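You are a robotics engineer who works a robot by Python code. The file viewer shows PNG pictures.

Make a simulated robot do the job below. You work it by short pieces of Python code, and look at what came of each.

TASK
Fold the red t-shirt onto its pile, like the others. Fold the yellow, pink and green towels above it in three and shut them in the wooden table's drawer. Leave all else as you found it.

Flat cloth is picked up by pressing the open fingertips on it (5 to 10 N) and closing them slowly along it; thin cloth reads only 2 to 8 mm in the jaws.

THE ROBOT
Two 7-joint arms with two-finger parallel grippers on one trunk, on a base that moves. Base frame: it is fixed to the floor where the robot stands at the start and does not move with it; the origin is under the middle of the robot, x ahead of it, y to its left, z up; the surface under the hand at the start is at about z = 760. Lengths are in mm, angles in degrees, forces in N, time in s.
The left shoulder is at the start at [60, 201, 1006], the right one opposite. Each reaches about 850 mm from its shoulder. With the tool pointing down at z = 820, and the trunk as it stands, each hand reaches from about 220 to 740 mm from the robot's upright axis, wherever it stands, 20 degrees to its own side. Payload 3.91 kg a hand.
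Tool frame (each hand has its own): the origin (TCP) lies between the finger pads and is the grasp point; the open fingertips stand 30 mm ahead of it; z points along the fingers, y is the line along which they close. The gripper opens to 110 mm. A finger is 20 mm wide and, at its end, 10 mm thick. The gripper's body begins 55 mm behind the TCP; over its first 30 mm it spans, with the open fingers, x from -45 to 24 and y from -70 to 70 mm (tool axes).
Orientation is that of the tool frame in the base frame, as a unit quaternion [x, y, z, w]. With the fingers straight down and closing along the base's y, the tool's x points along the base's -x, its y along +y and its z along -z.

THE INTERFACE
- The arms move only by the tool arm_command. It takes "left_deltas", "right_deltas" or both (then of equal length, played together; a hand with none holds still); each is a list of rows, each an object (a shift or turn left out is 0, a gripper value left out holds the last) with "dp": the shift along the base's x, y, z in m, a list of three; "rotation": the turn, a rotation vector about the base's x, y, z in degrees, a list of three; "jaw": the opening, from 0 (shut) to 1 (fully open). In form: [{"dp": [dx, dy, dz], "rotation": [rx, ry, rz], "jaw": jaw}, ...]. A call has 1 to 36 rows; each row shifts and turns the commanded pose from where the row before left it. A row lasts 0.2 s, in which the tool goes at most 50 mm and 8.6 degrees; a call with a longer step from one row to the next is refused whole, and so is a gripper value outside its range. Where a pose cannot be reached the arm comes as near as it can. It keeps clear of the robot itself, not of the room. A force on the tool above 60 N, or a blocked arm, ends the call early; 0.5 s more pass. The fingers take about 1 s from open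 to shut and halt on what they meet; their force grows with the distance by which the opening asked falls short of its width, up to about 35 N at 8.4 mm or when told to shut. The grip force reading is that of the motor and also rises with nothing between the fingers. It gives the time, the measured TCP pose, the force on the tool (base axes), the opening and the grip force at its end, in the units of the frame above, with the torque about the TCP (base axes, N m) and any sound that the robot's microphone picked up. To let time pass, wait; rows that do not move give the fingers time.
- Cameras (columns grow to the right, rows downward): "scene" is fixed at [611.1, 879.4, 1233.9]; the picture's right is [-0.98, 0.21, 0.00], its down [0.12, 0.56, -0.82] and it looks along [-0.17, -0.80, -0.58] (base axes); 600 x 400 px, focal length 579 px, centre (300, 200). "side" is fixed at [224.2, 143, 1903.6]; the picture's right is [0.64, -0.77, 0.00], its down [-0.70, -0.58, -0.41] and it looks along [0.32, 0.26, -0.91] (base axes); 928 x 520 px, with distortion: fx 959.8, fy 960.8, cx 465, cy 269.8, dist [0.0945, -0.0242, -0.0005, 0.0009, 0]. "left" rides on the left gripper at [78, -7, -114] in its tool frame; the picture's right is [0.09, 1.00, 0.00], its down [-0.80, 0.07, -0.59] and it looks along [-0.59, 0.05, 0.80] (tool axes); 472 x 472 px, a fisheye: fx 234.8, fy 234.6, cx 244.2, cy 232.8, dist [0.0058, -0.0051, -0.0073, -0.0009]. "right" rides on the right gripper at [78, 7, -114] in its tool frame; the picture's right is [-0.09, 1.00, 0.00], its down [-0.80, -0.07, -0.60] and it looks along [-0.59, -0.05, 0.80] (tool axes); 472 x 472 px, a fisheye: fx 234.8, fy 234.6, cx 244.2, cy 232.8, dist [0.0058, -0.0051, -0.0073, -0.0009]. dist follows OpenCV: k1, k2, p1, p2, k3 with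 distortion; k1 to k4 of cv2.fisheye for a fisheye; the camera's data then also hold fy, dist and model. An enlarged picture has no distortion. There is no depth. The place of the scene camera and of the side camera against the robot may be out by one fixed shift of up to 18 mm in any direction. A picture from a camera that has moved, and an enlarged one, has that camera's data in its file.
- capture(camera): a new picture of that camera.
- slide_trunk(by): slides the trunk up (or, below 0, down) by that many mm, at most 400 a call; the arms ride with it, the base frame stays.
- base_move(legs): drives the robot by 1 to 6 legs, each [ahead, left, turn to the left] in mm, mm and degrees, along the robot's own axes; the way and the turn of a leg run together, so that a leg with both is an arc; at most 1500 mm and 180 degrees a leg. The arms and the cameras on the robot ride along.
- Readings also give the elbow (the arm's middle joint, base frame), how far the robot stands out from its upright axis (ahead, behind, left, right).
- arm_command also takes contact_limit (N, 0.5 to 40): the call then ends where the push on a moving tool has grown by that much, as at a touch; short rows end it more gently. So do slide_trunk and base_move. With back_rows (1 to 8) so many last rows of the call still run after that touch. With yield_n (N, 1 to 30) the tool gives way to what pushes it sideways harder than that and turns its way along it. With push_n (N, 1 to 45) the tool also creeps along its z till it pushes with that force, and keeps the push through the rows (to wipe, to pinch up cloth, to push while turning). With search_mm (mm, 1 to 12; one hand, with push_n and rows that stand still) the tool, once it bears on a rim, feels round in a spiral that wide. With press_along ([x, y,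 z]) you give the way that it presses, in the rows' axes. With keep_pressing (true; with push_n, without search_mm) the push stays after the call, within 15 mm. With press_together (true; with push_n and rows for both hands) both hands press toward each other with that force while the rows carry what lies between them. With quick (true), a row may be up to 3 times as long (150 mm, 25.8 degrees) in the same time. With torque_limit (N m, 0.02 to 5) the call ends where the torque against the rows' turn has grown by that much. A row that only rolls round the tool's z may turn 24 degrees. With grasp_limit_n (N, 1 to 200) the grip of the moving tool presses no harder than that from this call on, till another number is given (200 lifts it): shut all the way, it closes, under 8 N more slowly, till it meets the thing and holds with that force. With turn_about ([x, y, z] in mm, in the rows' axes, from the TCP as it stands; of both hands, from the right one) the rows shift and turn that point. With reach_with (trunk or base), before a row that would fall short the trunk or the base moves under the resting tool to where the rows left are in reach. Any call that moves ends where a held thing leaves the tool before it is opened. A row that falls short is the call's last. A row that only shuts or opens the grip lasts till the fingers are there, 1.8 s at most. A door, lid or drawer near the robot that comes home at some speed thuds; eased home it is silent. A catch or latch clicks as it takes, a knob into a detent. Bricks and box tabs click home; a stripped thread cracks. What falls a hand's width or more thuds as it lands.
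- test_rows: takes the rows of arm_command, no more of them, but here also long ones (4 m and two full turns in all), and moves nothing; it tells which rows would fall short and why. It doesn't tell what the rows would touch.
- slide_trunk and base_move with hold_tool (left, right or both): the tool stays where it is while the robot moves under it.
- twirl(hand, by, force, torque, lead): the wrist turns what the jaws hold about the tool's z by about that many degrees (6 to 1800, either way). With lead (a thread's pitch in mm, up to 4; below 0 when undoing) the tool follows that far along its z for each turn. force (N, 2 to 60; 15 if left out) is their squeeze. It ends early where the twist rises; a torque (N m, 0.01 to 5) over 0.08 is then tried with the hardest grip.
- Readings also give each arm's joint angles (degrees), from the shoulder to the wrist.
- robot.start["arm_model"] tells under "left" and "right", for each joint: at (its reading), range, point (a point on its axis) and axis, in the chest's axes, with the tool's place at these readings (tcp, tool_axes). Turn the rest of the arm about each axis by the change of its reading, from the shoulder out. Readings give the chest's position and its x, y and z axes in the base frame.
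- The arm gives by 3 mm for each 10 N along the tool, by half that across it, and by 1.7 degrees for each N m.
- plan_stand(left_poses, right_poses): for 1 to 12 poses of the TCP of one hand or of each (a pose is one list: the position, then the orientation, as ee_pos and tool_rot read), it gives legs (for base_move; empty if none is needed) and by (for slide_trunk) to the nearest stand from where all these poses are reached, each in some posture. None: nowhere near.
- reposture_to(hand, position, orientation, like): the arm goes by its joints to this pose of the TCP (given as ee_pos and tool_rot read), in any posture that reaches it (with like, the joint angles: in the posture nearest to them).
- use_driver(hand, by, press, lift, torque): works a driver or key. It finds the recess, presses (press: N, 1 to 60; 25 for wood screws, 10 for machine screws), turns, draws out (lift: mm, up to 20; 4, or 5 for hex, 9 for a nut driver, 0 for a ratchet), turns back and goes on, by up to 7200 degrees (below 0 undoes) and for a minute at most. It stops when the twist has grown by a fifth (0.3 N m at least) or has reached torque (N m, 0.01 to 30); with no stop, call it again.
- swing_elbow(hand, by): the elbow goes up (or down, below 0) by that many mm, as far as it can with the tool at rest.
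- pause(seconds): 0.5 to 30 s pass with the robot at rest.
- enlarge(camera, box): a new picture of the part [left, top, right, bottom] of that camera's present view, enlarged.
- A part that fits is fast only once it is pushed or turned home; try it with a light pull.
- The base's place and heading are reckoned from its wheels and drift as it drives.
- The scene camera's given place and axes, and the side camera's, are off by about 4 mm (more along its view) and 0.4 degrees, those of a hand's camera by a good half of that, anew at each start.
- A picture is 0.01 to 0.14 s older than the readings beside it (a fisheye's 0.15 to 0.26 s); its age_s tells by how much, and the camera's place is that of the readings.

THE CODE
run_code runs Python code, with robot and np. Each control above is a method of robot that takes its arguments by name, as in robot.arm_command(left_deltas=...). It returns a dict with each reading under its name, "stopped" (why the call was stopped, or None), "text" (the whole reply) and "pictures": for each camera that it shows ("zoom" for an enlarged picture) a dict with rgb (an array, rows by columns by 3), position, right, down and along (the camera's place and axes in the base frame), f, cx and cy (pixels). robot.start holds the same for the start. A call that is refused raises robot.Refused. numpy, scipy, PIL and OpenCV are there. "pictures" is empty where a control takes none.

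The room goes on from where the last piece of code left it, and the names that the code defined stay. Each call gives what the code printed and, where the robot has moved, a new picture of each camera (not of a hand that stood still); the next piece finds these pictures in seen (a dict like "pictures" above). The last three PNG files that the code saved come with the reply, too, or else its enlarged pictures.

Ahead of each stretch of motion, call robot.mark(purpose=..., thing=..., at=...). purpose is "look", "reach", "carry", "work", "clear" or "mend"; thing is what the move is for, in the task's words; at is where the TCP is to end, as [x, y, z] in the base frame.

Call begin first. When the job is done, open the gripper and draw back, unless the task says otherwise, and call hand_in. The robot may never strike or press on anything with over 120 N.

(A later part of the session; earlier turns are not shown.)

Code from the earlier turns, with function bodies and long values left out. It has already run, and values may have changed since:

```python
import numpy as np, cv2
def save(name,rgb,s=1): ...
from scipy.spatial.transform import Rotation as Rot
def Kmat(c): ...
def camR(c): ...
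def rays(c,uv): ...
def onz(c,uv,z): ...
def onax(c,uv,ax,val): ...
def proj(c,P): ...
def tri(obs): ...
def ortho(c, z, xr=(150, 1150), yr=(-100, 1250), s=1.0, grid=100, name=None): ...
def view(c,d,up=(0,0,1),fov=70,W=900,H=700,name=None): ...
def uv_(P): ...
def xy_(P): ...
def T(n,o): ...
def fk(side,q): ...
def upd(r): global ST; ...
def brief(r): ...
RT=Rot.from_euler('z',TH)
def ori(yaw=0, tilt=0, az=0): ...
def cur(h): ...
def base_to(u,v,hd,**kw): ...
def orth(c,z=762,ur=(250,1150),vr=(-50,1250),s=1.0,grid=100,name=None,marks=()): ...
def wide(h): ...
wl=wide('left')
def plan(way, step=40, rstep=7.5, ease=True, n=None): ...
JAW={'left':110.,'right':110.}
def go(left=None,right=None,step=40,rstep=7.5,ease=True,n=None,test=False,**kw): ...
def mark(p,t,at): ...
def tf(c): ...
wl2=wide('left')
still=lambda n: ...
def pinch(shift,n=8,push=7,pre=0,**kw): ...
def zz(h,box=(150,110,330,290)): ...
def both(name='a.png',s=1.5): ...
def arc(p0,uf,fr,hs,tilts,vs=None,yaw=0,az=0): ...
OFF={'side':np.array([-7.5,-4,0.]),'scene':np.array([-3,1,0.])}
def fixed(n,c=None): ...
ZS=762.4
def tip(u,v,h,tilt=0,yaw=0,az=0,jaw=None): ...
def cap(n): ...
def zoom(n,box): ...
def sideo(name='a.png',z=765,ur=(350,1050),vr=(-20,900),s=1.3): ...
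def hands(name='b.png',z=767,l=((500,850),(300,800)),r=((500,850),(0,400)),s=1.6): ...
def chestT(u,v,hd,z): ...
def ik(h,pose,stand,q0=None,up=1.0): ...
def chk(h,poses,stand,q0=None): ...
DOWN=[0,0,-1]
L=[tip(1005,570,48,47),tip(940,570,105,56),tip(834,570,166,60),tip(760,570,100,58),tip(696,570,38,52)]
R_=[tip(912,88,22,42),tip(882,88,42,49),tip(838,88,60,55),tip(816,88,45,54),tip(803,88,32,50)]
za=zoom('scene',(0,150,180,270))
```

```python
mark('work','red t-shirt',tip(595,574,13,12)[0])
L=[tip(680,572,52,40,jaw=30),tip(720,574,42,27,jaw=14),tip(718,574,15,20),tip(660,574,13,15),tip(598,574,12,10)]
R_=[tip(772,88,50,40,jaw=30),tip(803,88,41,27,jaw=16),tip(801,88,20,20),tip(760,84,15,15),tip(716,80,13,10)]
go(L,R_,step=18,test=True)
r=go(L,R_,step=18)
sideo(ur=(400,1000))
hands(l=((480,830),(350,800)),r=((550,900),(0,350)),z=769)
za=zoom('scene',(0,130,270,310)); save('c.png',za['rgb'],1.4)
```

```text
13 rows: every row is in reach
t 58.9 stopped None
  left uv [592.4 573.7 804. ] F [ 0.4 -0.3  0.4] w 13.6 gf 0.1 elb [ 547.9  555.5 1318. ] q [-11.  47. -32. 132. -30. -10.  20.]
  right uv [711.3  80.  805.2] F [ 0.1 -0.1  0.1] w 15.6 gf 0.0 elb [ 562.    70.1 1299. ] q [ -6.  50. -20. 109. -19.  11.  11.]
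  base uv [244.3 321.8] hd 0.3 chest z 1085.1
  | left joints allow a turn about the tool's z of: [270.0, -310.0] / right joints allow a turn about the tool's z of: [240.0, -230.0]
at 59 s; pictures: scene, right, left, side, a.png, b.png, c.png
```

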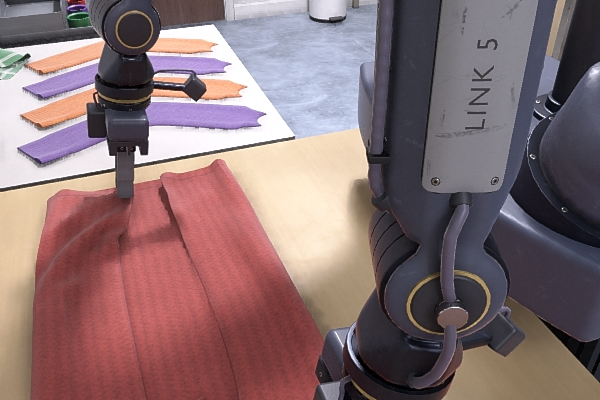

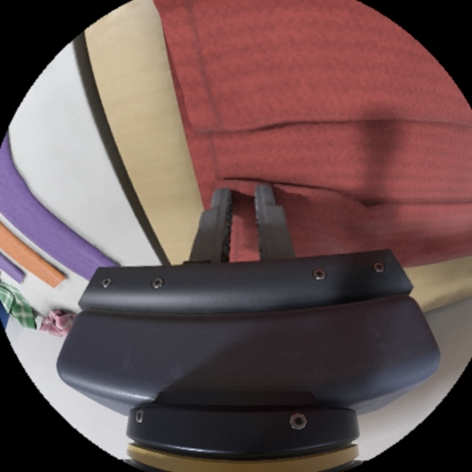

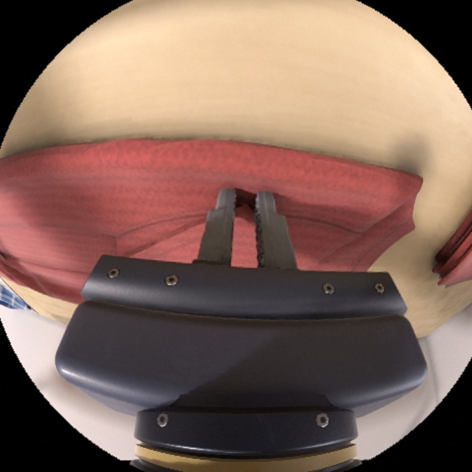

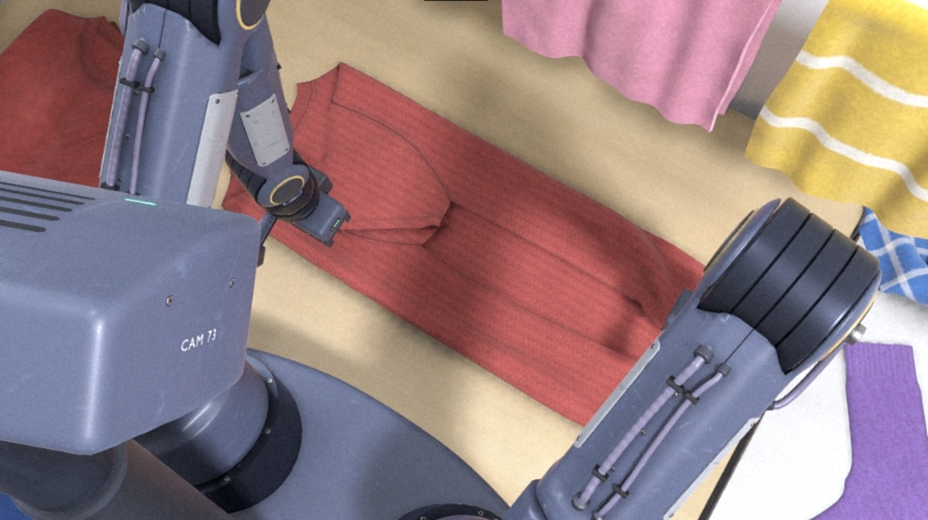

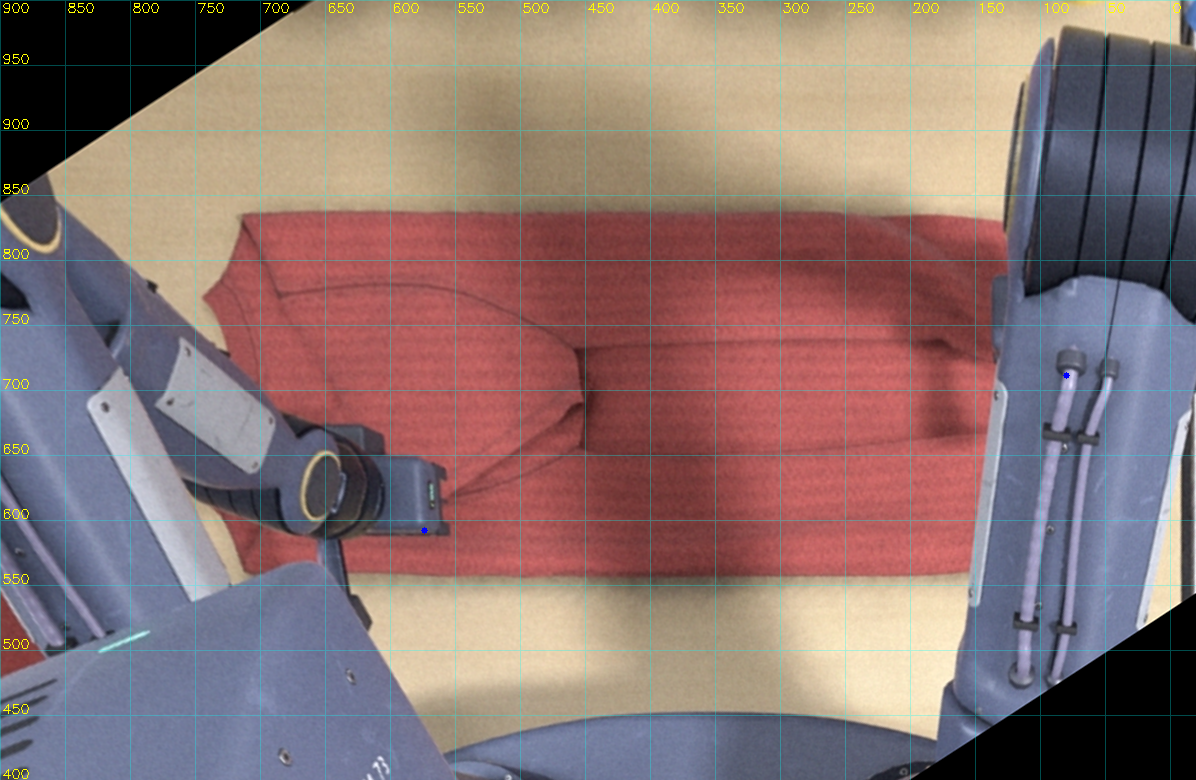

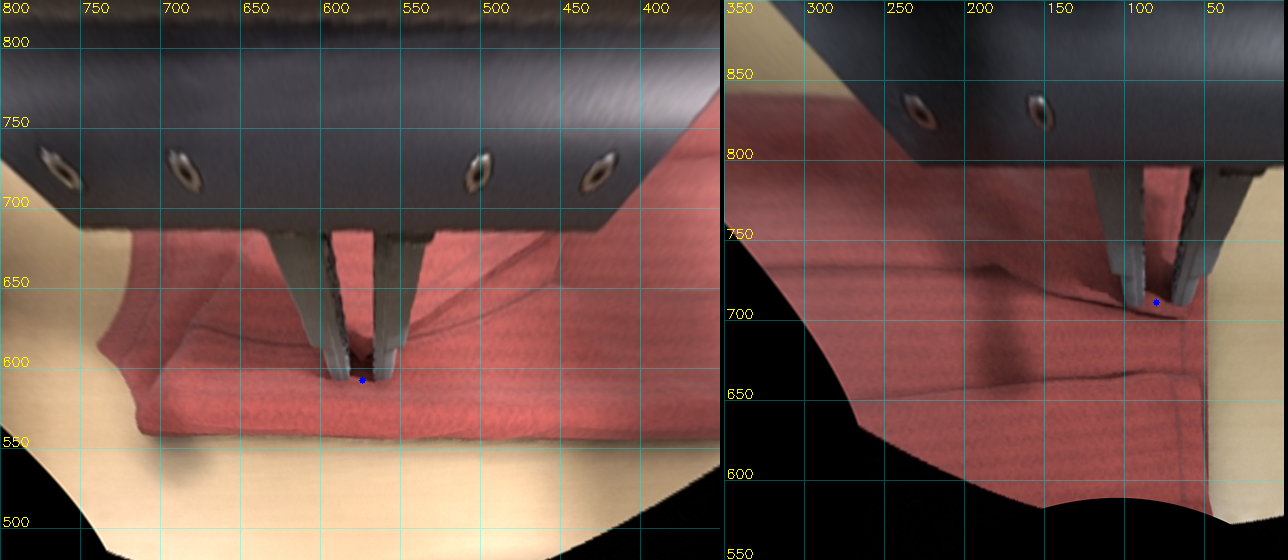

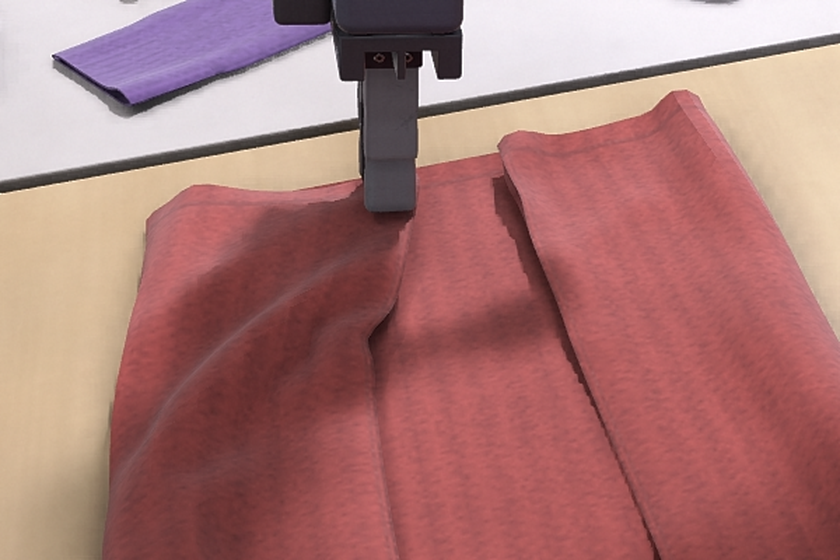

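```python
T('sill top front',[(wl,(667/1.7,555/1.7)),(wl2,(990/2.2,825/2.2))]);T('sill low front',[(wl,(650/1.7,534/1.7)),(wl2,(956/2.2,788/2.2))])
def tipl(u,v,h,fu=0,fv=0,yaw=0,jaw=None):
    # lean the fingers by fu toward +u, then roll the whole tool about u so they point fv toward +v
    R=RT*Rot.from_euler('x',fv,degrees=True)*RT.inv()*ori(yaw,fu,0); d=uv_(R.apply([0,0,1.]))
    return (np.array([u,v,ZS+h])-30*d,R,jaw)
print(uv_(tipl(0,0,0,20,25)[1].apply([0,0,1.]))*100)
La=[tipl(680,440,75,15,0,jaw=30),tipl(775,130,60,20,0,jaw=36),tipl(785,76,36,20,0,jaw=36)]
Ra=[tipl(660,78,55,15,0,jaw=30),tipl(607,76,45,20,0,jaw=36),tipl(607,76,36,20,0,jaw=36)]
Lf=[tipl(785,90,8,20),tipl(785,230,145,28,-10),tipl(785,380,275,35,-20),tipl(785,520,142,28,-15),tipl(785,632,30,20,-10)]
Rf=[tipl(607,90,8,20),tipl(607,230,145,20,0),tipl(607,380,275,20,12),tipl(607,520,142,15,20),tipl(607,632,30,10,22)]
go(La+Lf,Ra+Rf,step=60,rstep=8,test=True)
def segd(a,b,c,d):
    t=np.linspace(0,1,21)[:,None]; A=a+(b-a)*t; B=c+(d-c)*t
    return np.min(np.linalg.norm(A[:,None]-B[None],axis=2))
def chk2(Ls,Rs,stands,ql=None,qr=None):
    if not isinstance(stands,list): stands=[stands]*len(Ls)
    for l,r_,st in zip(Ls,Rs,stands):
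        ql,el,A=ik('left',l,st,ql); qr,er,B=ik('right',r_,st,qr)
        sa=[(A[1],A[3]),(A[3],A[5]),(A[5],l[0]-70*uv_(l[1].apply([0,0,1.])))]; sb=[(B[1],B[3]),(B[3],B[5]),(B[5],r_[0]-70*uv_(r_[1].apply([0,0,1.])))]
        D=np.array([[segd(*x,*y) for y in sb] for x in sa]); i,j=np.unravel_index(D.argmin(),D.shape)
        print('err %.0f %.0f'%(el,er),'gap %.0f'%D.min(),(i,j),'Lelb',A[3].round(),'Lwr',A[5].round(),'Relb',B[3].round(),'Rwr',B[5].round(),'qL',ql.round(),'qR',qr.round())
    return ql,qr
np.set_printoptions(precision=1,suppress=True,linewidth=250,formatter={'float_kind':lambda x:('%.1f'%x).rstrip('0').rstrip('.') if abs(x)>=0.05 else '0'})
chk2(La+Lf,Ra+Rf,(244,322,0,1085));
```

```text
sill top front xy [ 525.1 1224.3  936.1] uv [ 672.4 1150.   936.1] [0.9, 0.9]
sill low front xy [ 531.2 1239.5  906.2] uv [ 680.3 1164.3  906.2] [1.1, 1.1]
[ 34.2  39.7 -85.2]
34 rows: every row is in reach
err 0 0 gap 363 (np.int64(2), np.int64(2)) Lelb [502 466 1352] Lwr [619 440 1064] Relb [515 77 1345] Rwr [599 78 1044] qL [-36 47 -28 120 -19 9 34] qR [-13 40 -28 125 -20 1 11]
err 0 0 gap 147 (np.int64(1), np.int64(1)) Lelb [503 291 1229] Lwr [695 130 1043] Relb [522 89 1340] Rwr [527 76 1028] qL [-53 81 -21 62 -11 40 54] qR [-15 42 -34 138 -17 -19 7]
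err 0 0 gap 122 (np.int64(1), np.int64(1)) Lelb [510 268 1169] Lwr [705 76 1019] Relb [532 90 1331] Rwr [527 76 1019] qL [-52 92 -20 43 -10 48 56] qR [-14 45 -33 137 -17 -21 7]
err 0 0 gap 110 (np.int64(1), np.int64(1)) Lelb [514 269 1161] Lwr [705 90 991] Relb [563 110 1301] Rwr [527 90 991] qL [-51 93 -21 46 -10 44 56] qR [-14 53 -31 136 -14 -27 8]
err 0 0 gap 124 (np.int64(1), np.int64(1)) Lelb [483 377 1332] Lwr [675 266 1112] Relb [459 55 1378] Rwr [527 230 1128] qL [-51 58 -25 92 -14 17 50] qR [-14 29 15 134 101 -34 -83]
err 0 0 gap 137 (np.int64(2), np.int64(2)) Lelb [422 557 1400] Lwr [650 446 1218] Relb [442 66 1388] Rwr [527 334 1253] qL [-32 25 -17 109 -15 15 32] qR [-21 26 35 114 130 -49 -94]
err 0 0 gap 153 (np.int64(2), np.int64(2)) Lelb [485 646 1342] Lwr [675 574 1105] Relb [528 207 1321] Rwr [546 442 1118] qL [9 33 3 109 -18 10 9] qR [-36 55 22 103 112 -31 -71]
err 0 0 gap 164 (np.int64(2), np.int64(2)) Lelb [524 707 1262] Lwr [705 670 1010] Relb [557 305 1206] Rwr [566 545 1007] qL [27 48 7 96 -22 15 -5] qR [-40 82 22 78 112 -29 -75]
at 59 s; pictures: scene, side
```

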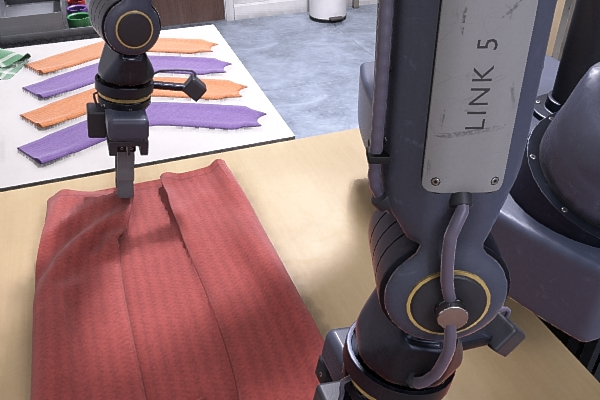

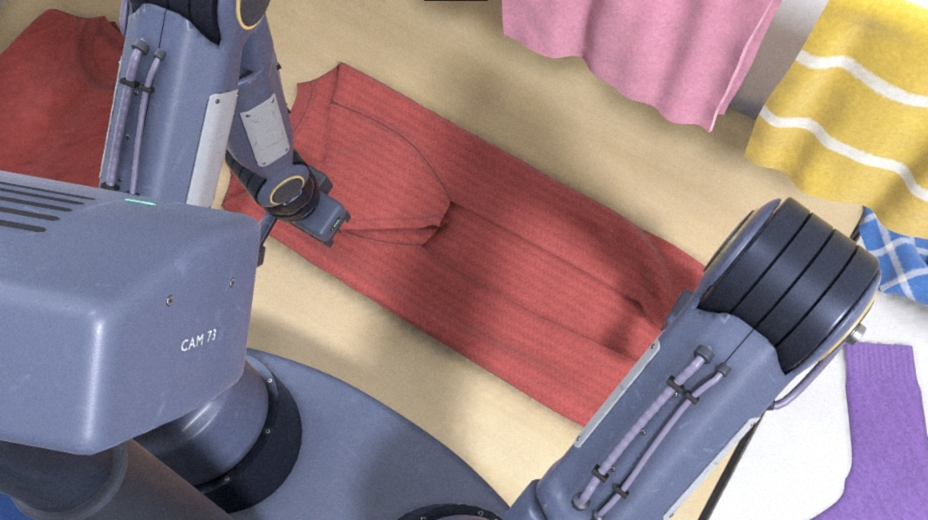

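```python
La=[tipl(680,440,75,13,0,jaw=30),tipl(775,130,60,16,0,jaw=38),tipl(786,78,40,16,0,jaw=38)]
Ra=[tipl(660,78,55,15,0,jaw=30),tipl(606,78,48,20,0,jaw=38),tipl(606,78,40,20,0,jaw=38)]
mark('reach','red t-shirt',La[-1][0])
r=go(La,Ra)
hands(l=((660,900),(0,250)),r=((500,740),(0,250)),z=768,s=2.6)
```

```text
t 62.9 stopped None
  left uv [778.9 78.5 830.4] F [0.8 -0.5 0.3] w 37.6 gf 0.1 elb [523.3 277.4 1167] q [-50 91 -18 40 -9 53 53]
  right uv [595.8 77.3 829.9] F [0 0.2 0] w 36.4 gf 0.0 elb [531 96.1 1335] q [-16 44 -35 138 -19 -22 10]
  base uv [244.3 321.8] hd 0.3 chest z 1085.4
  | left joints allow a turn about the tool's z of: [240.0, -130.0] / right joints allow a turn about the tool's z of: [310.0, -90.0]
at 63 s; pictures: scene, right, left, side, b.png
```

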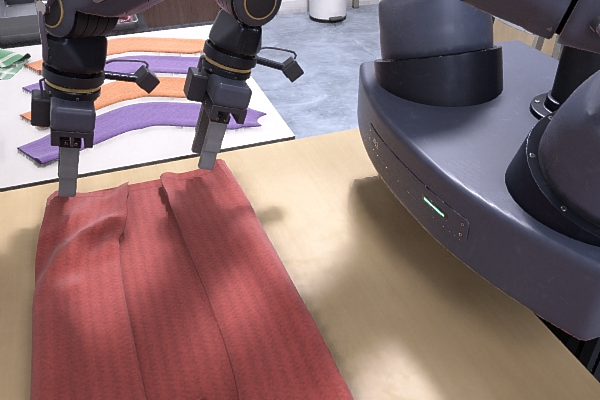

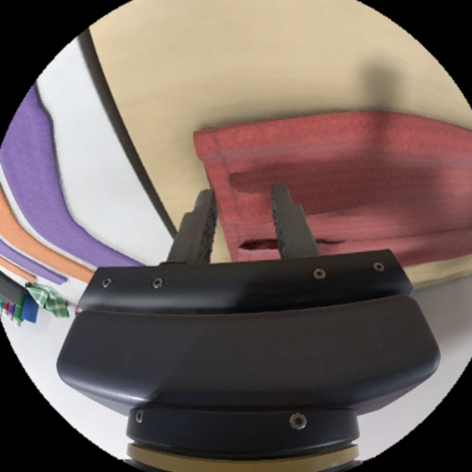

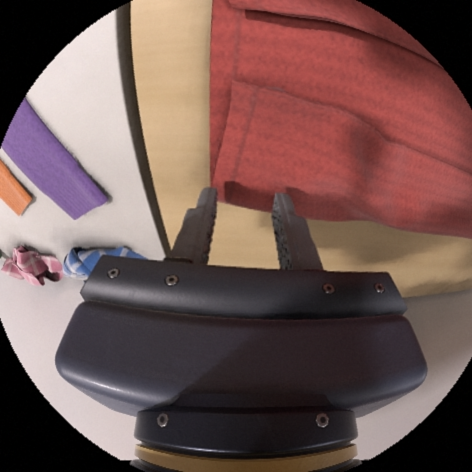

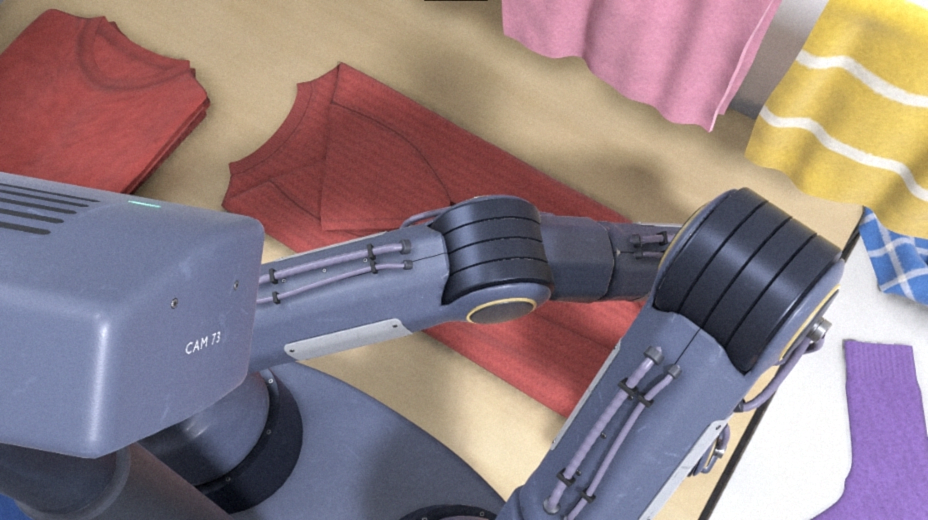

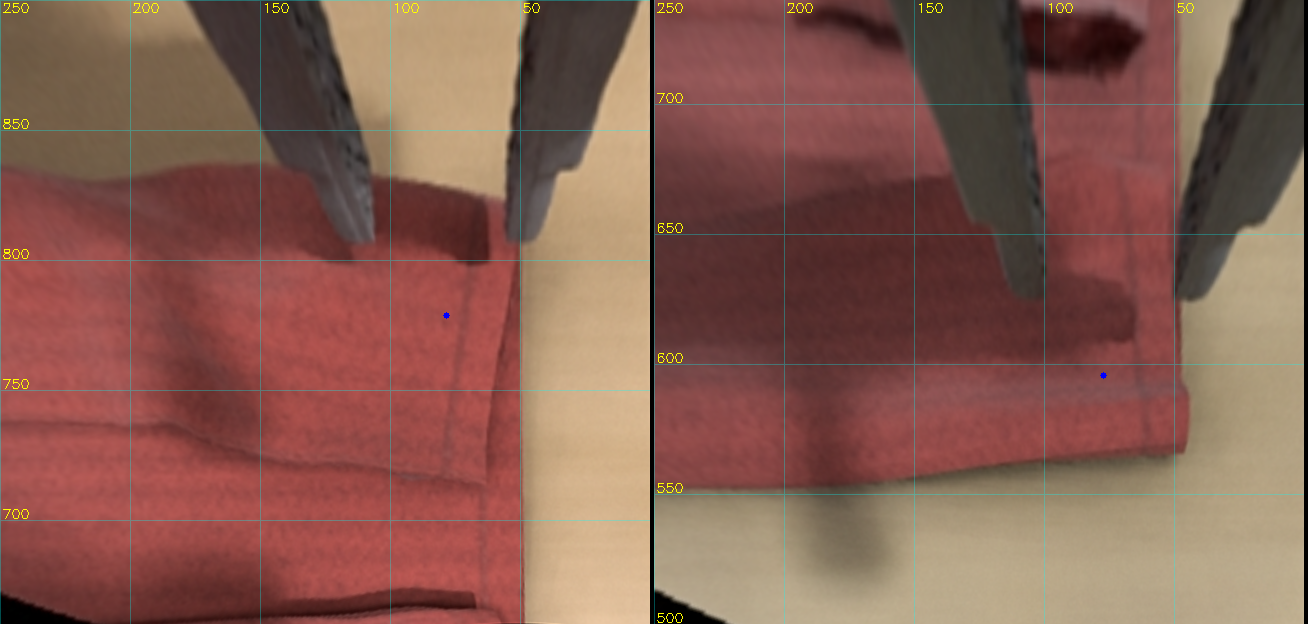

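```python
mark('reach','red t-shirt',tipl(786,82,4,16)[0])
r=go([tipl(786,82,9,16)],[tipl(608,80,9,20)],step=12)
r=brief(robot.arm_command(left_deltas=still(5),right_deltas=still(5),push_n=8,press_along=DOWN))
r=pinch({'left':(0,15,0),'right':(0,15,0)},push=8,press_along=DOWN)
both()
za=zoom('scene',(20,130,260,290)); save('c.png',za['rgb'],1.6)
```

```text
t 64.6 stopped None
  left uv [777.8 82.1 800.4] F [0.8 -0.8 0.7] w 37.6 gf 0.1 elb [525 275.2 1152] q [-49 94 -18 41 -9 50 53]
  right uv [597.1 80.7 800.1] F [0.1 -0.2 0.2] w 36.4 gf 0.0 elb [564.4 114.1 1301] q [-15 53 -34 137 -19 -28 13]
  base uv [244.3 321.8] hd 0.3 chest z 1085.5
  | left joints allow a turn about the tool's z of: [240.0, -130.0] / right joints allow a turn about the tool's z of: [310.0, -70.0]
t 66.1 stopped None
  left uv [777.8 81.4 796.5] F [-0.4 0.7 9.7] w 37.6 gf 0.0 elb [525.9 274.1 1148] q [-49 95 -18 40 -9 50 53]
  right uv [596.9 80.9 795.8] F [0.1 -1.4 6.3] w 36.4 gf 0.2 elb [569.9 117.5 1296] q [-15 54 -34 136 -18 -29 13]
  base uv [244.3 321.8] hd 0.3 chest z 1085.6
  | left joints allow a turn about the tool's z of: [240.0, -130.0] / right joints allow a turn about the tool's z of: [310.0, -60.0]
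t 68.5 stopped None
  left uv [778.5 95.6 796.1] F [-0.9 -1.2 10.1] w 3.2 gf 35.2 elb [527.6 279.9 1160] q [-49 92 -18 45 -10 46 52]
  right uv [597.1 95.3 795.6] F [0.4 -1.8 7.1] w 4.6 gf 5.1 elb [570.3 136.6 1295] q [-18 56 -34 137 -15 -30 13]
  base uv [244.3 321.8] hd 0.3 chest z 1085.6
  | left joints allow a turn about the tool's z of: [240.0, -130.0] / right joints allow a turn about the tool's z of: [310.0, -50.0]
at 69 s; pictures: scene, right, left, side, a.png, c.png
```

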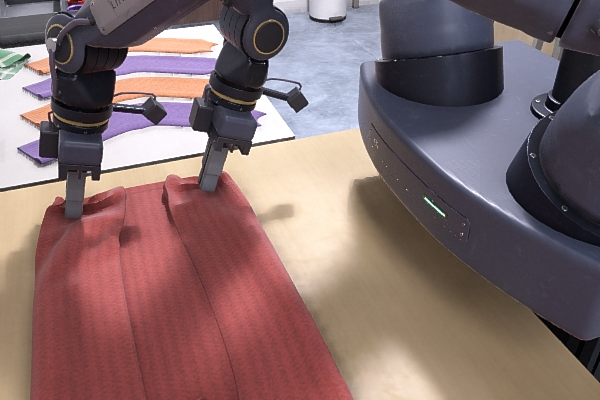

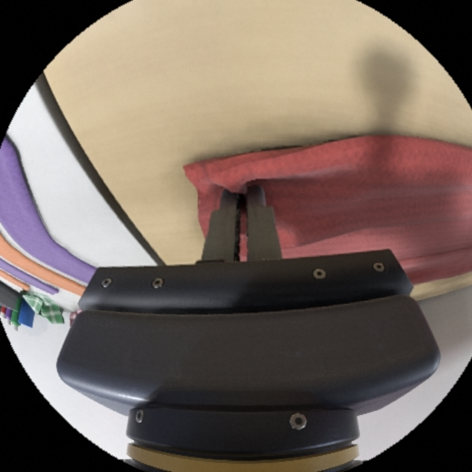

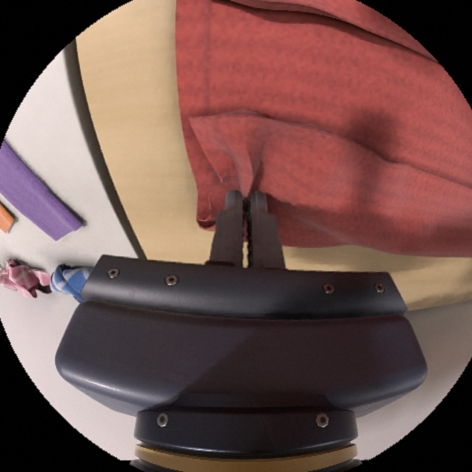

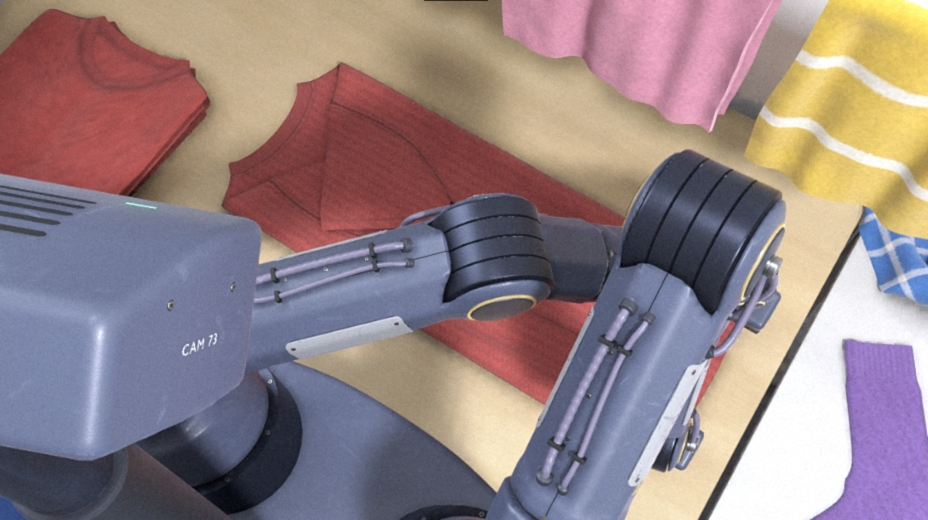

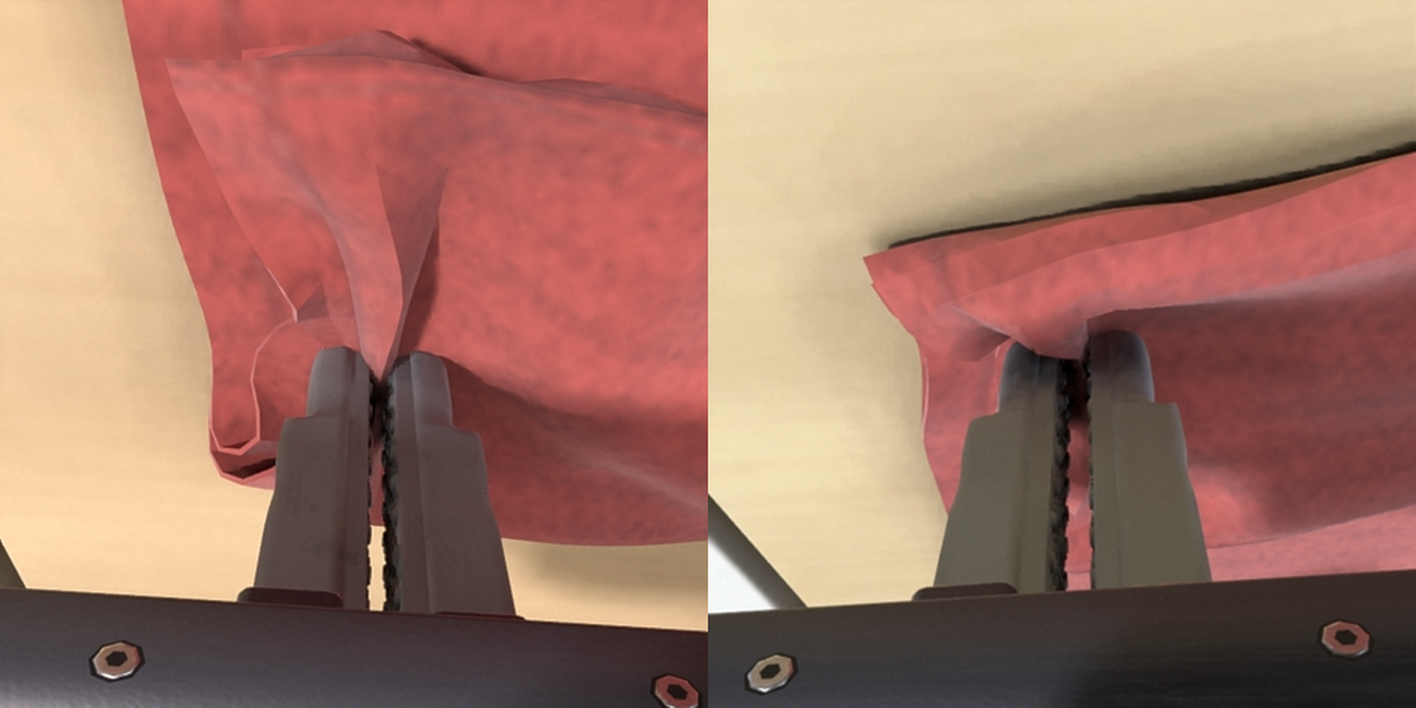

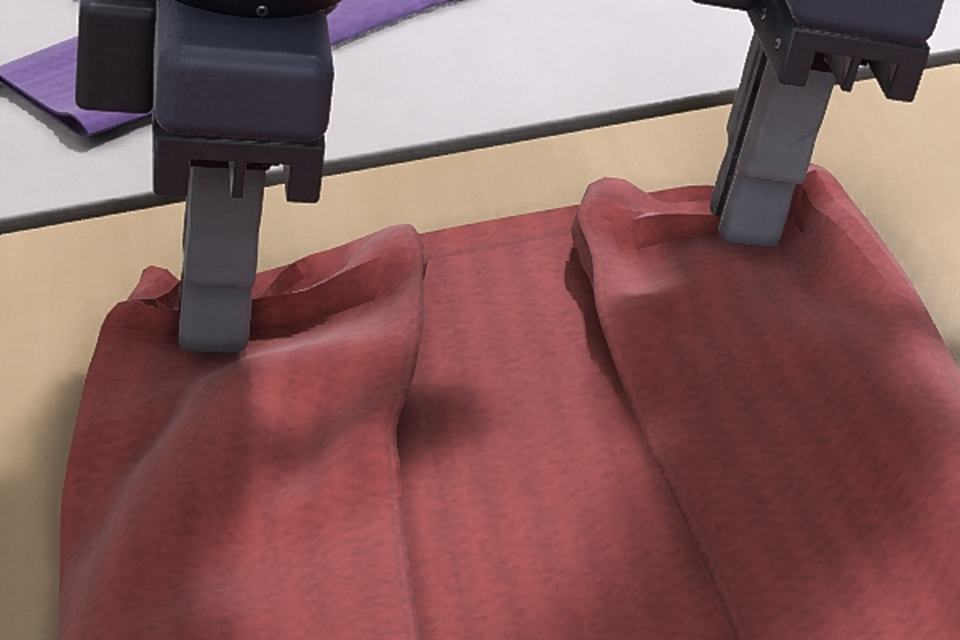

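```python
mark('mend','red t-shirt',tipl(786,80,16,16)[0])
r=go([tipl(786,98,14,16,jaw=0),tipl(786,92,22,16,jaw=20),tipl(786,80,24,16,jaw=44)],[tipl(608,98,14,20,jaw=0),tipl(608,92,22,20,jaw=20),tipl(608,78,24,20,jaw=44)],step=6)
hands(l=((680,860),(0,200)),r=((530,710),(0,200)),z=766,s=3.3)
both()
```

```text
t 70.4 stopped None
  left uv [776.8 81.6 811.3] F [0.7 -0.4 0.4] w 44.0 gf 0.0 elb [524.1 275.3 1157] q [-49 93 -18 40 -9 52 53]
  right uv [598 79.3 812.4] F [0 0.1 -0.1] w 44.2 gf 0.0 elb [551 103.7 1316] q [-15 49 -34 137 -20 -25 12]
  base uv [244.3 321.8] hd 0.3 chest z 1085.5
  | left joints allow a turn about the tool's z of: [240.0, -130.0] / right joints allow a turn about the tool's z of: [310.0, -80.0]
at 70 s; pictures: scene, right, left, side, b.png, a.png
```

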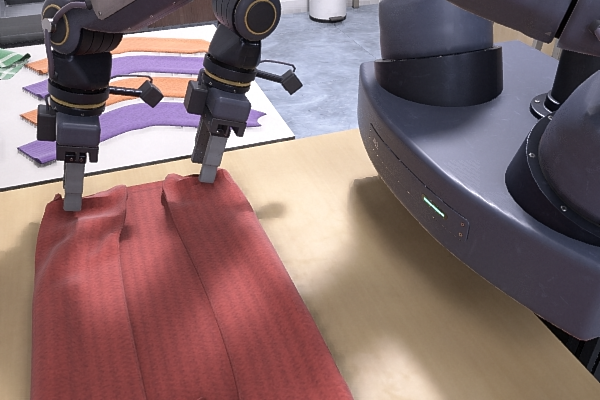

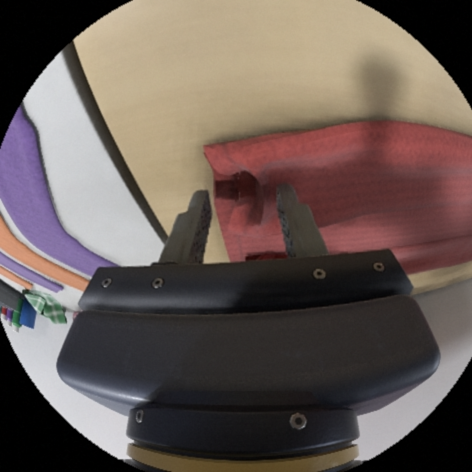

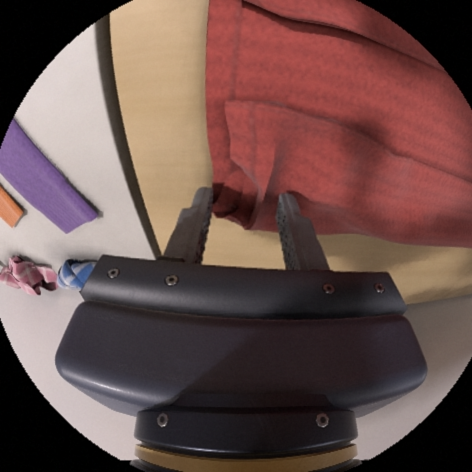

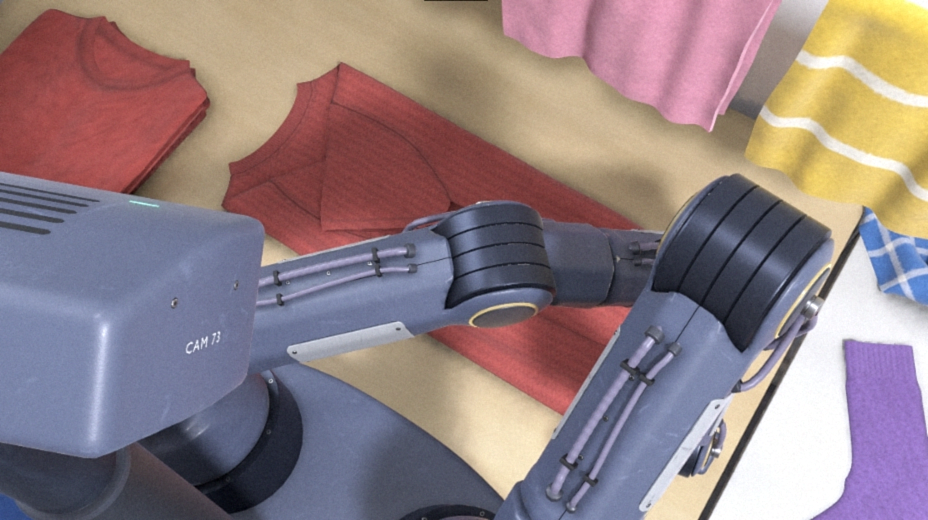

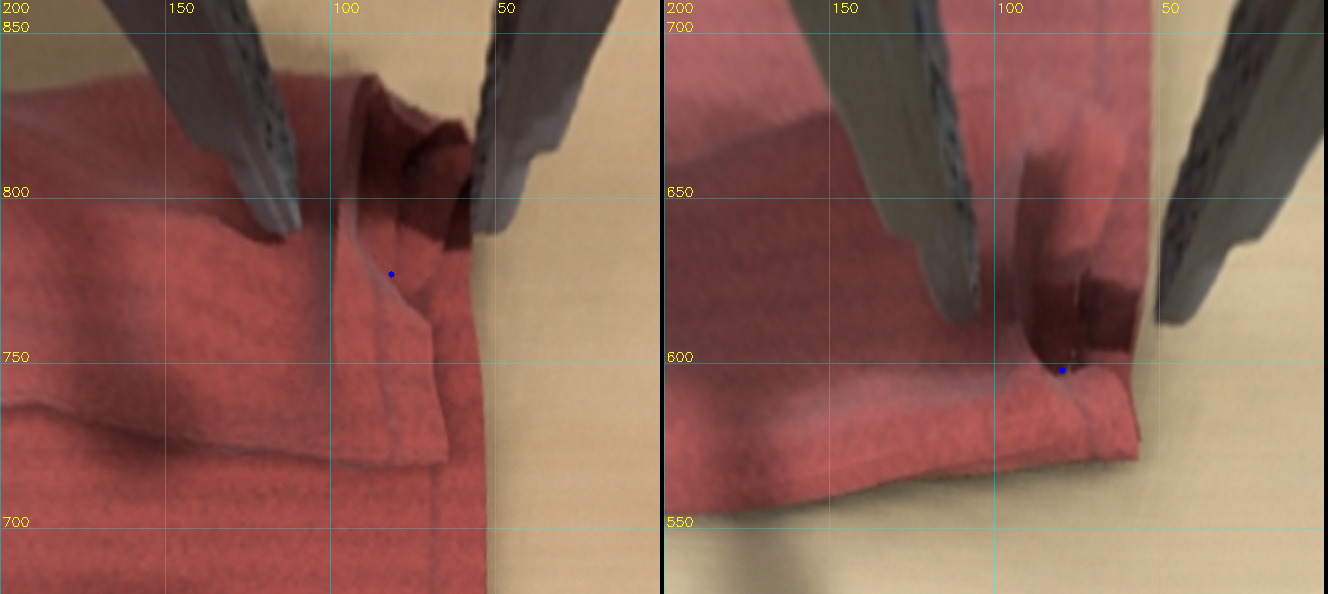

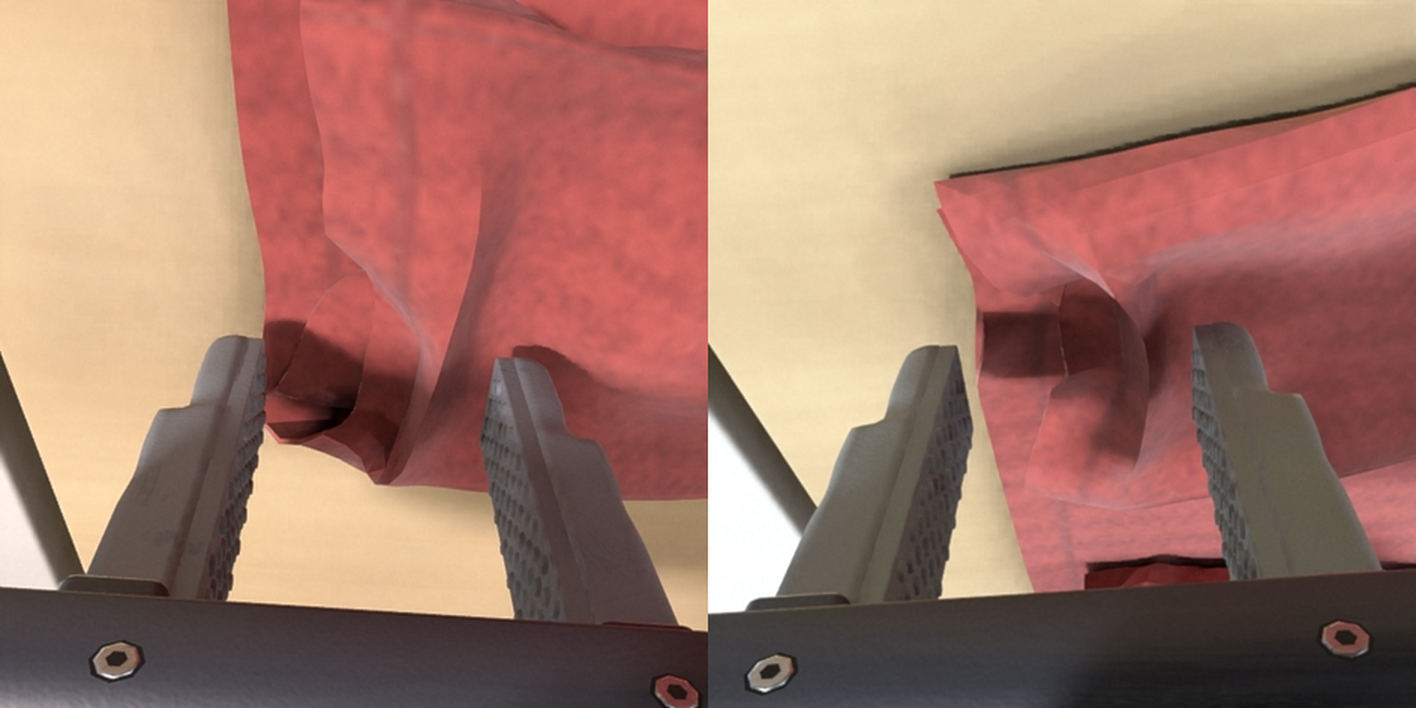

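```python
mark('reach','red t-shirt',tipl(786,80,4,16,5)[0])
r=go([tipl(785,80,18,16,5,jaw=50),tipl(785,80,8,16,5)],[tipl(611,80,18,18,5,jaw=50),tipl(611,80,8,18,5)],step=8)
r=brief(robot.arm_command(left_deltas=still(5),right_deltas=still(5),push_n=8,press_along=DOWN))
both('b.png')
r=pinch({'left':(0,20,-1.5),'right':(0,20,-1.5)},n=11,push=8,press_along=DOWN)
both()
za=zoom('scene',(20,130,260,290)); save('c.png',za['rgb'],1.6)
```

```text
t 71.4 stopped None
  left uv [777 77.6 799.2] F [0.7 -0.7 0.1] w 50.0 gf 0.0 elb [521 266.7 1128] q [-50 98 -20 32 -10 58 54]
  right uv [601.4 77.1 798.8] F [0 -0.2 -0.1] w 50.2 gf 0.1 elb [555.4 65.9 1306] q [-6 48 -29 134 -27 -22 14]
  base uv [244.3 321.8] hd 0.3 chest z 1085.5
  | left joints allow a turn about the tool's z of: [230.0, -130.0] / right joints allow a turn about the tool's z of: [310.0, -110.0]
t 72.6 stopped None
  left uv [777.1 77.3 794.7] F [0 0.7 8.5] w 49.6 gf 0.2 elb [521.9 266.5 1124] q [-50 99 -20 32 -10 58 54]
  right uv [601.3 77.3 793.8] F [-0.9 -0.7 8.9] w 50.2 gf 0.0 elb [562 70.1 1300] q [-6 50 -29 134 -26 -24 14]
  base uv [244.2 321.8] hd 0.3 chest z 1085.7
  | left joints allow a turn about the tool's z of: [230.0, -130.0] / right joints allow a turn about the tool's z of: [310.0, -110.0]
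t 75.6 stopped None
  left uv [776.9 95.4 795.3] F [0.2 -2.9 7.6] w 8.0 gf 14.1 elb [523.5 271.4 1144] q [-50 95 -20 39 -10 54 54]
  right uv [601.7 96.2 794.5] F [0.8 -2.4 8.3] w 7.0 gf 8.1 elb [564.1 86.9 1300] q [-9 51 -28 134 -22 -24 14]
  base uv [244.3 321.8] hd 0.3 chest z 1085.6
  | left joints allow a turn about the tool's z of: [240.0, -130.0] / right joints allow a turn about the tool's z of: [310.0, -90.0]
at 76 s; pictures: scene, right, left, side, b.png, a.png, c.png
```

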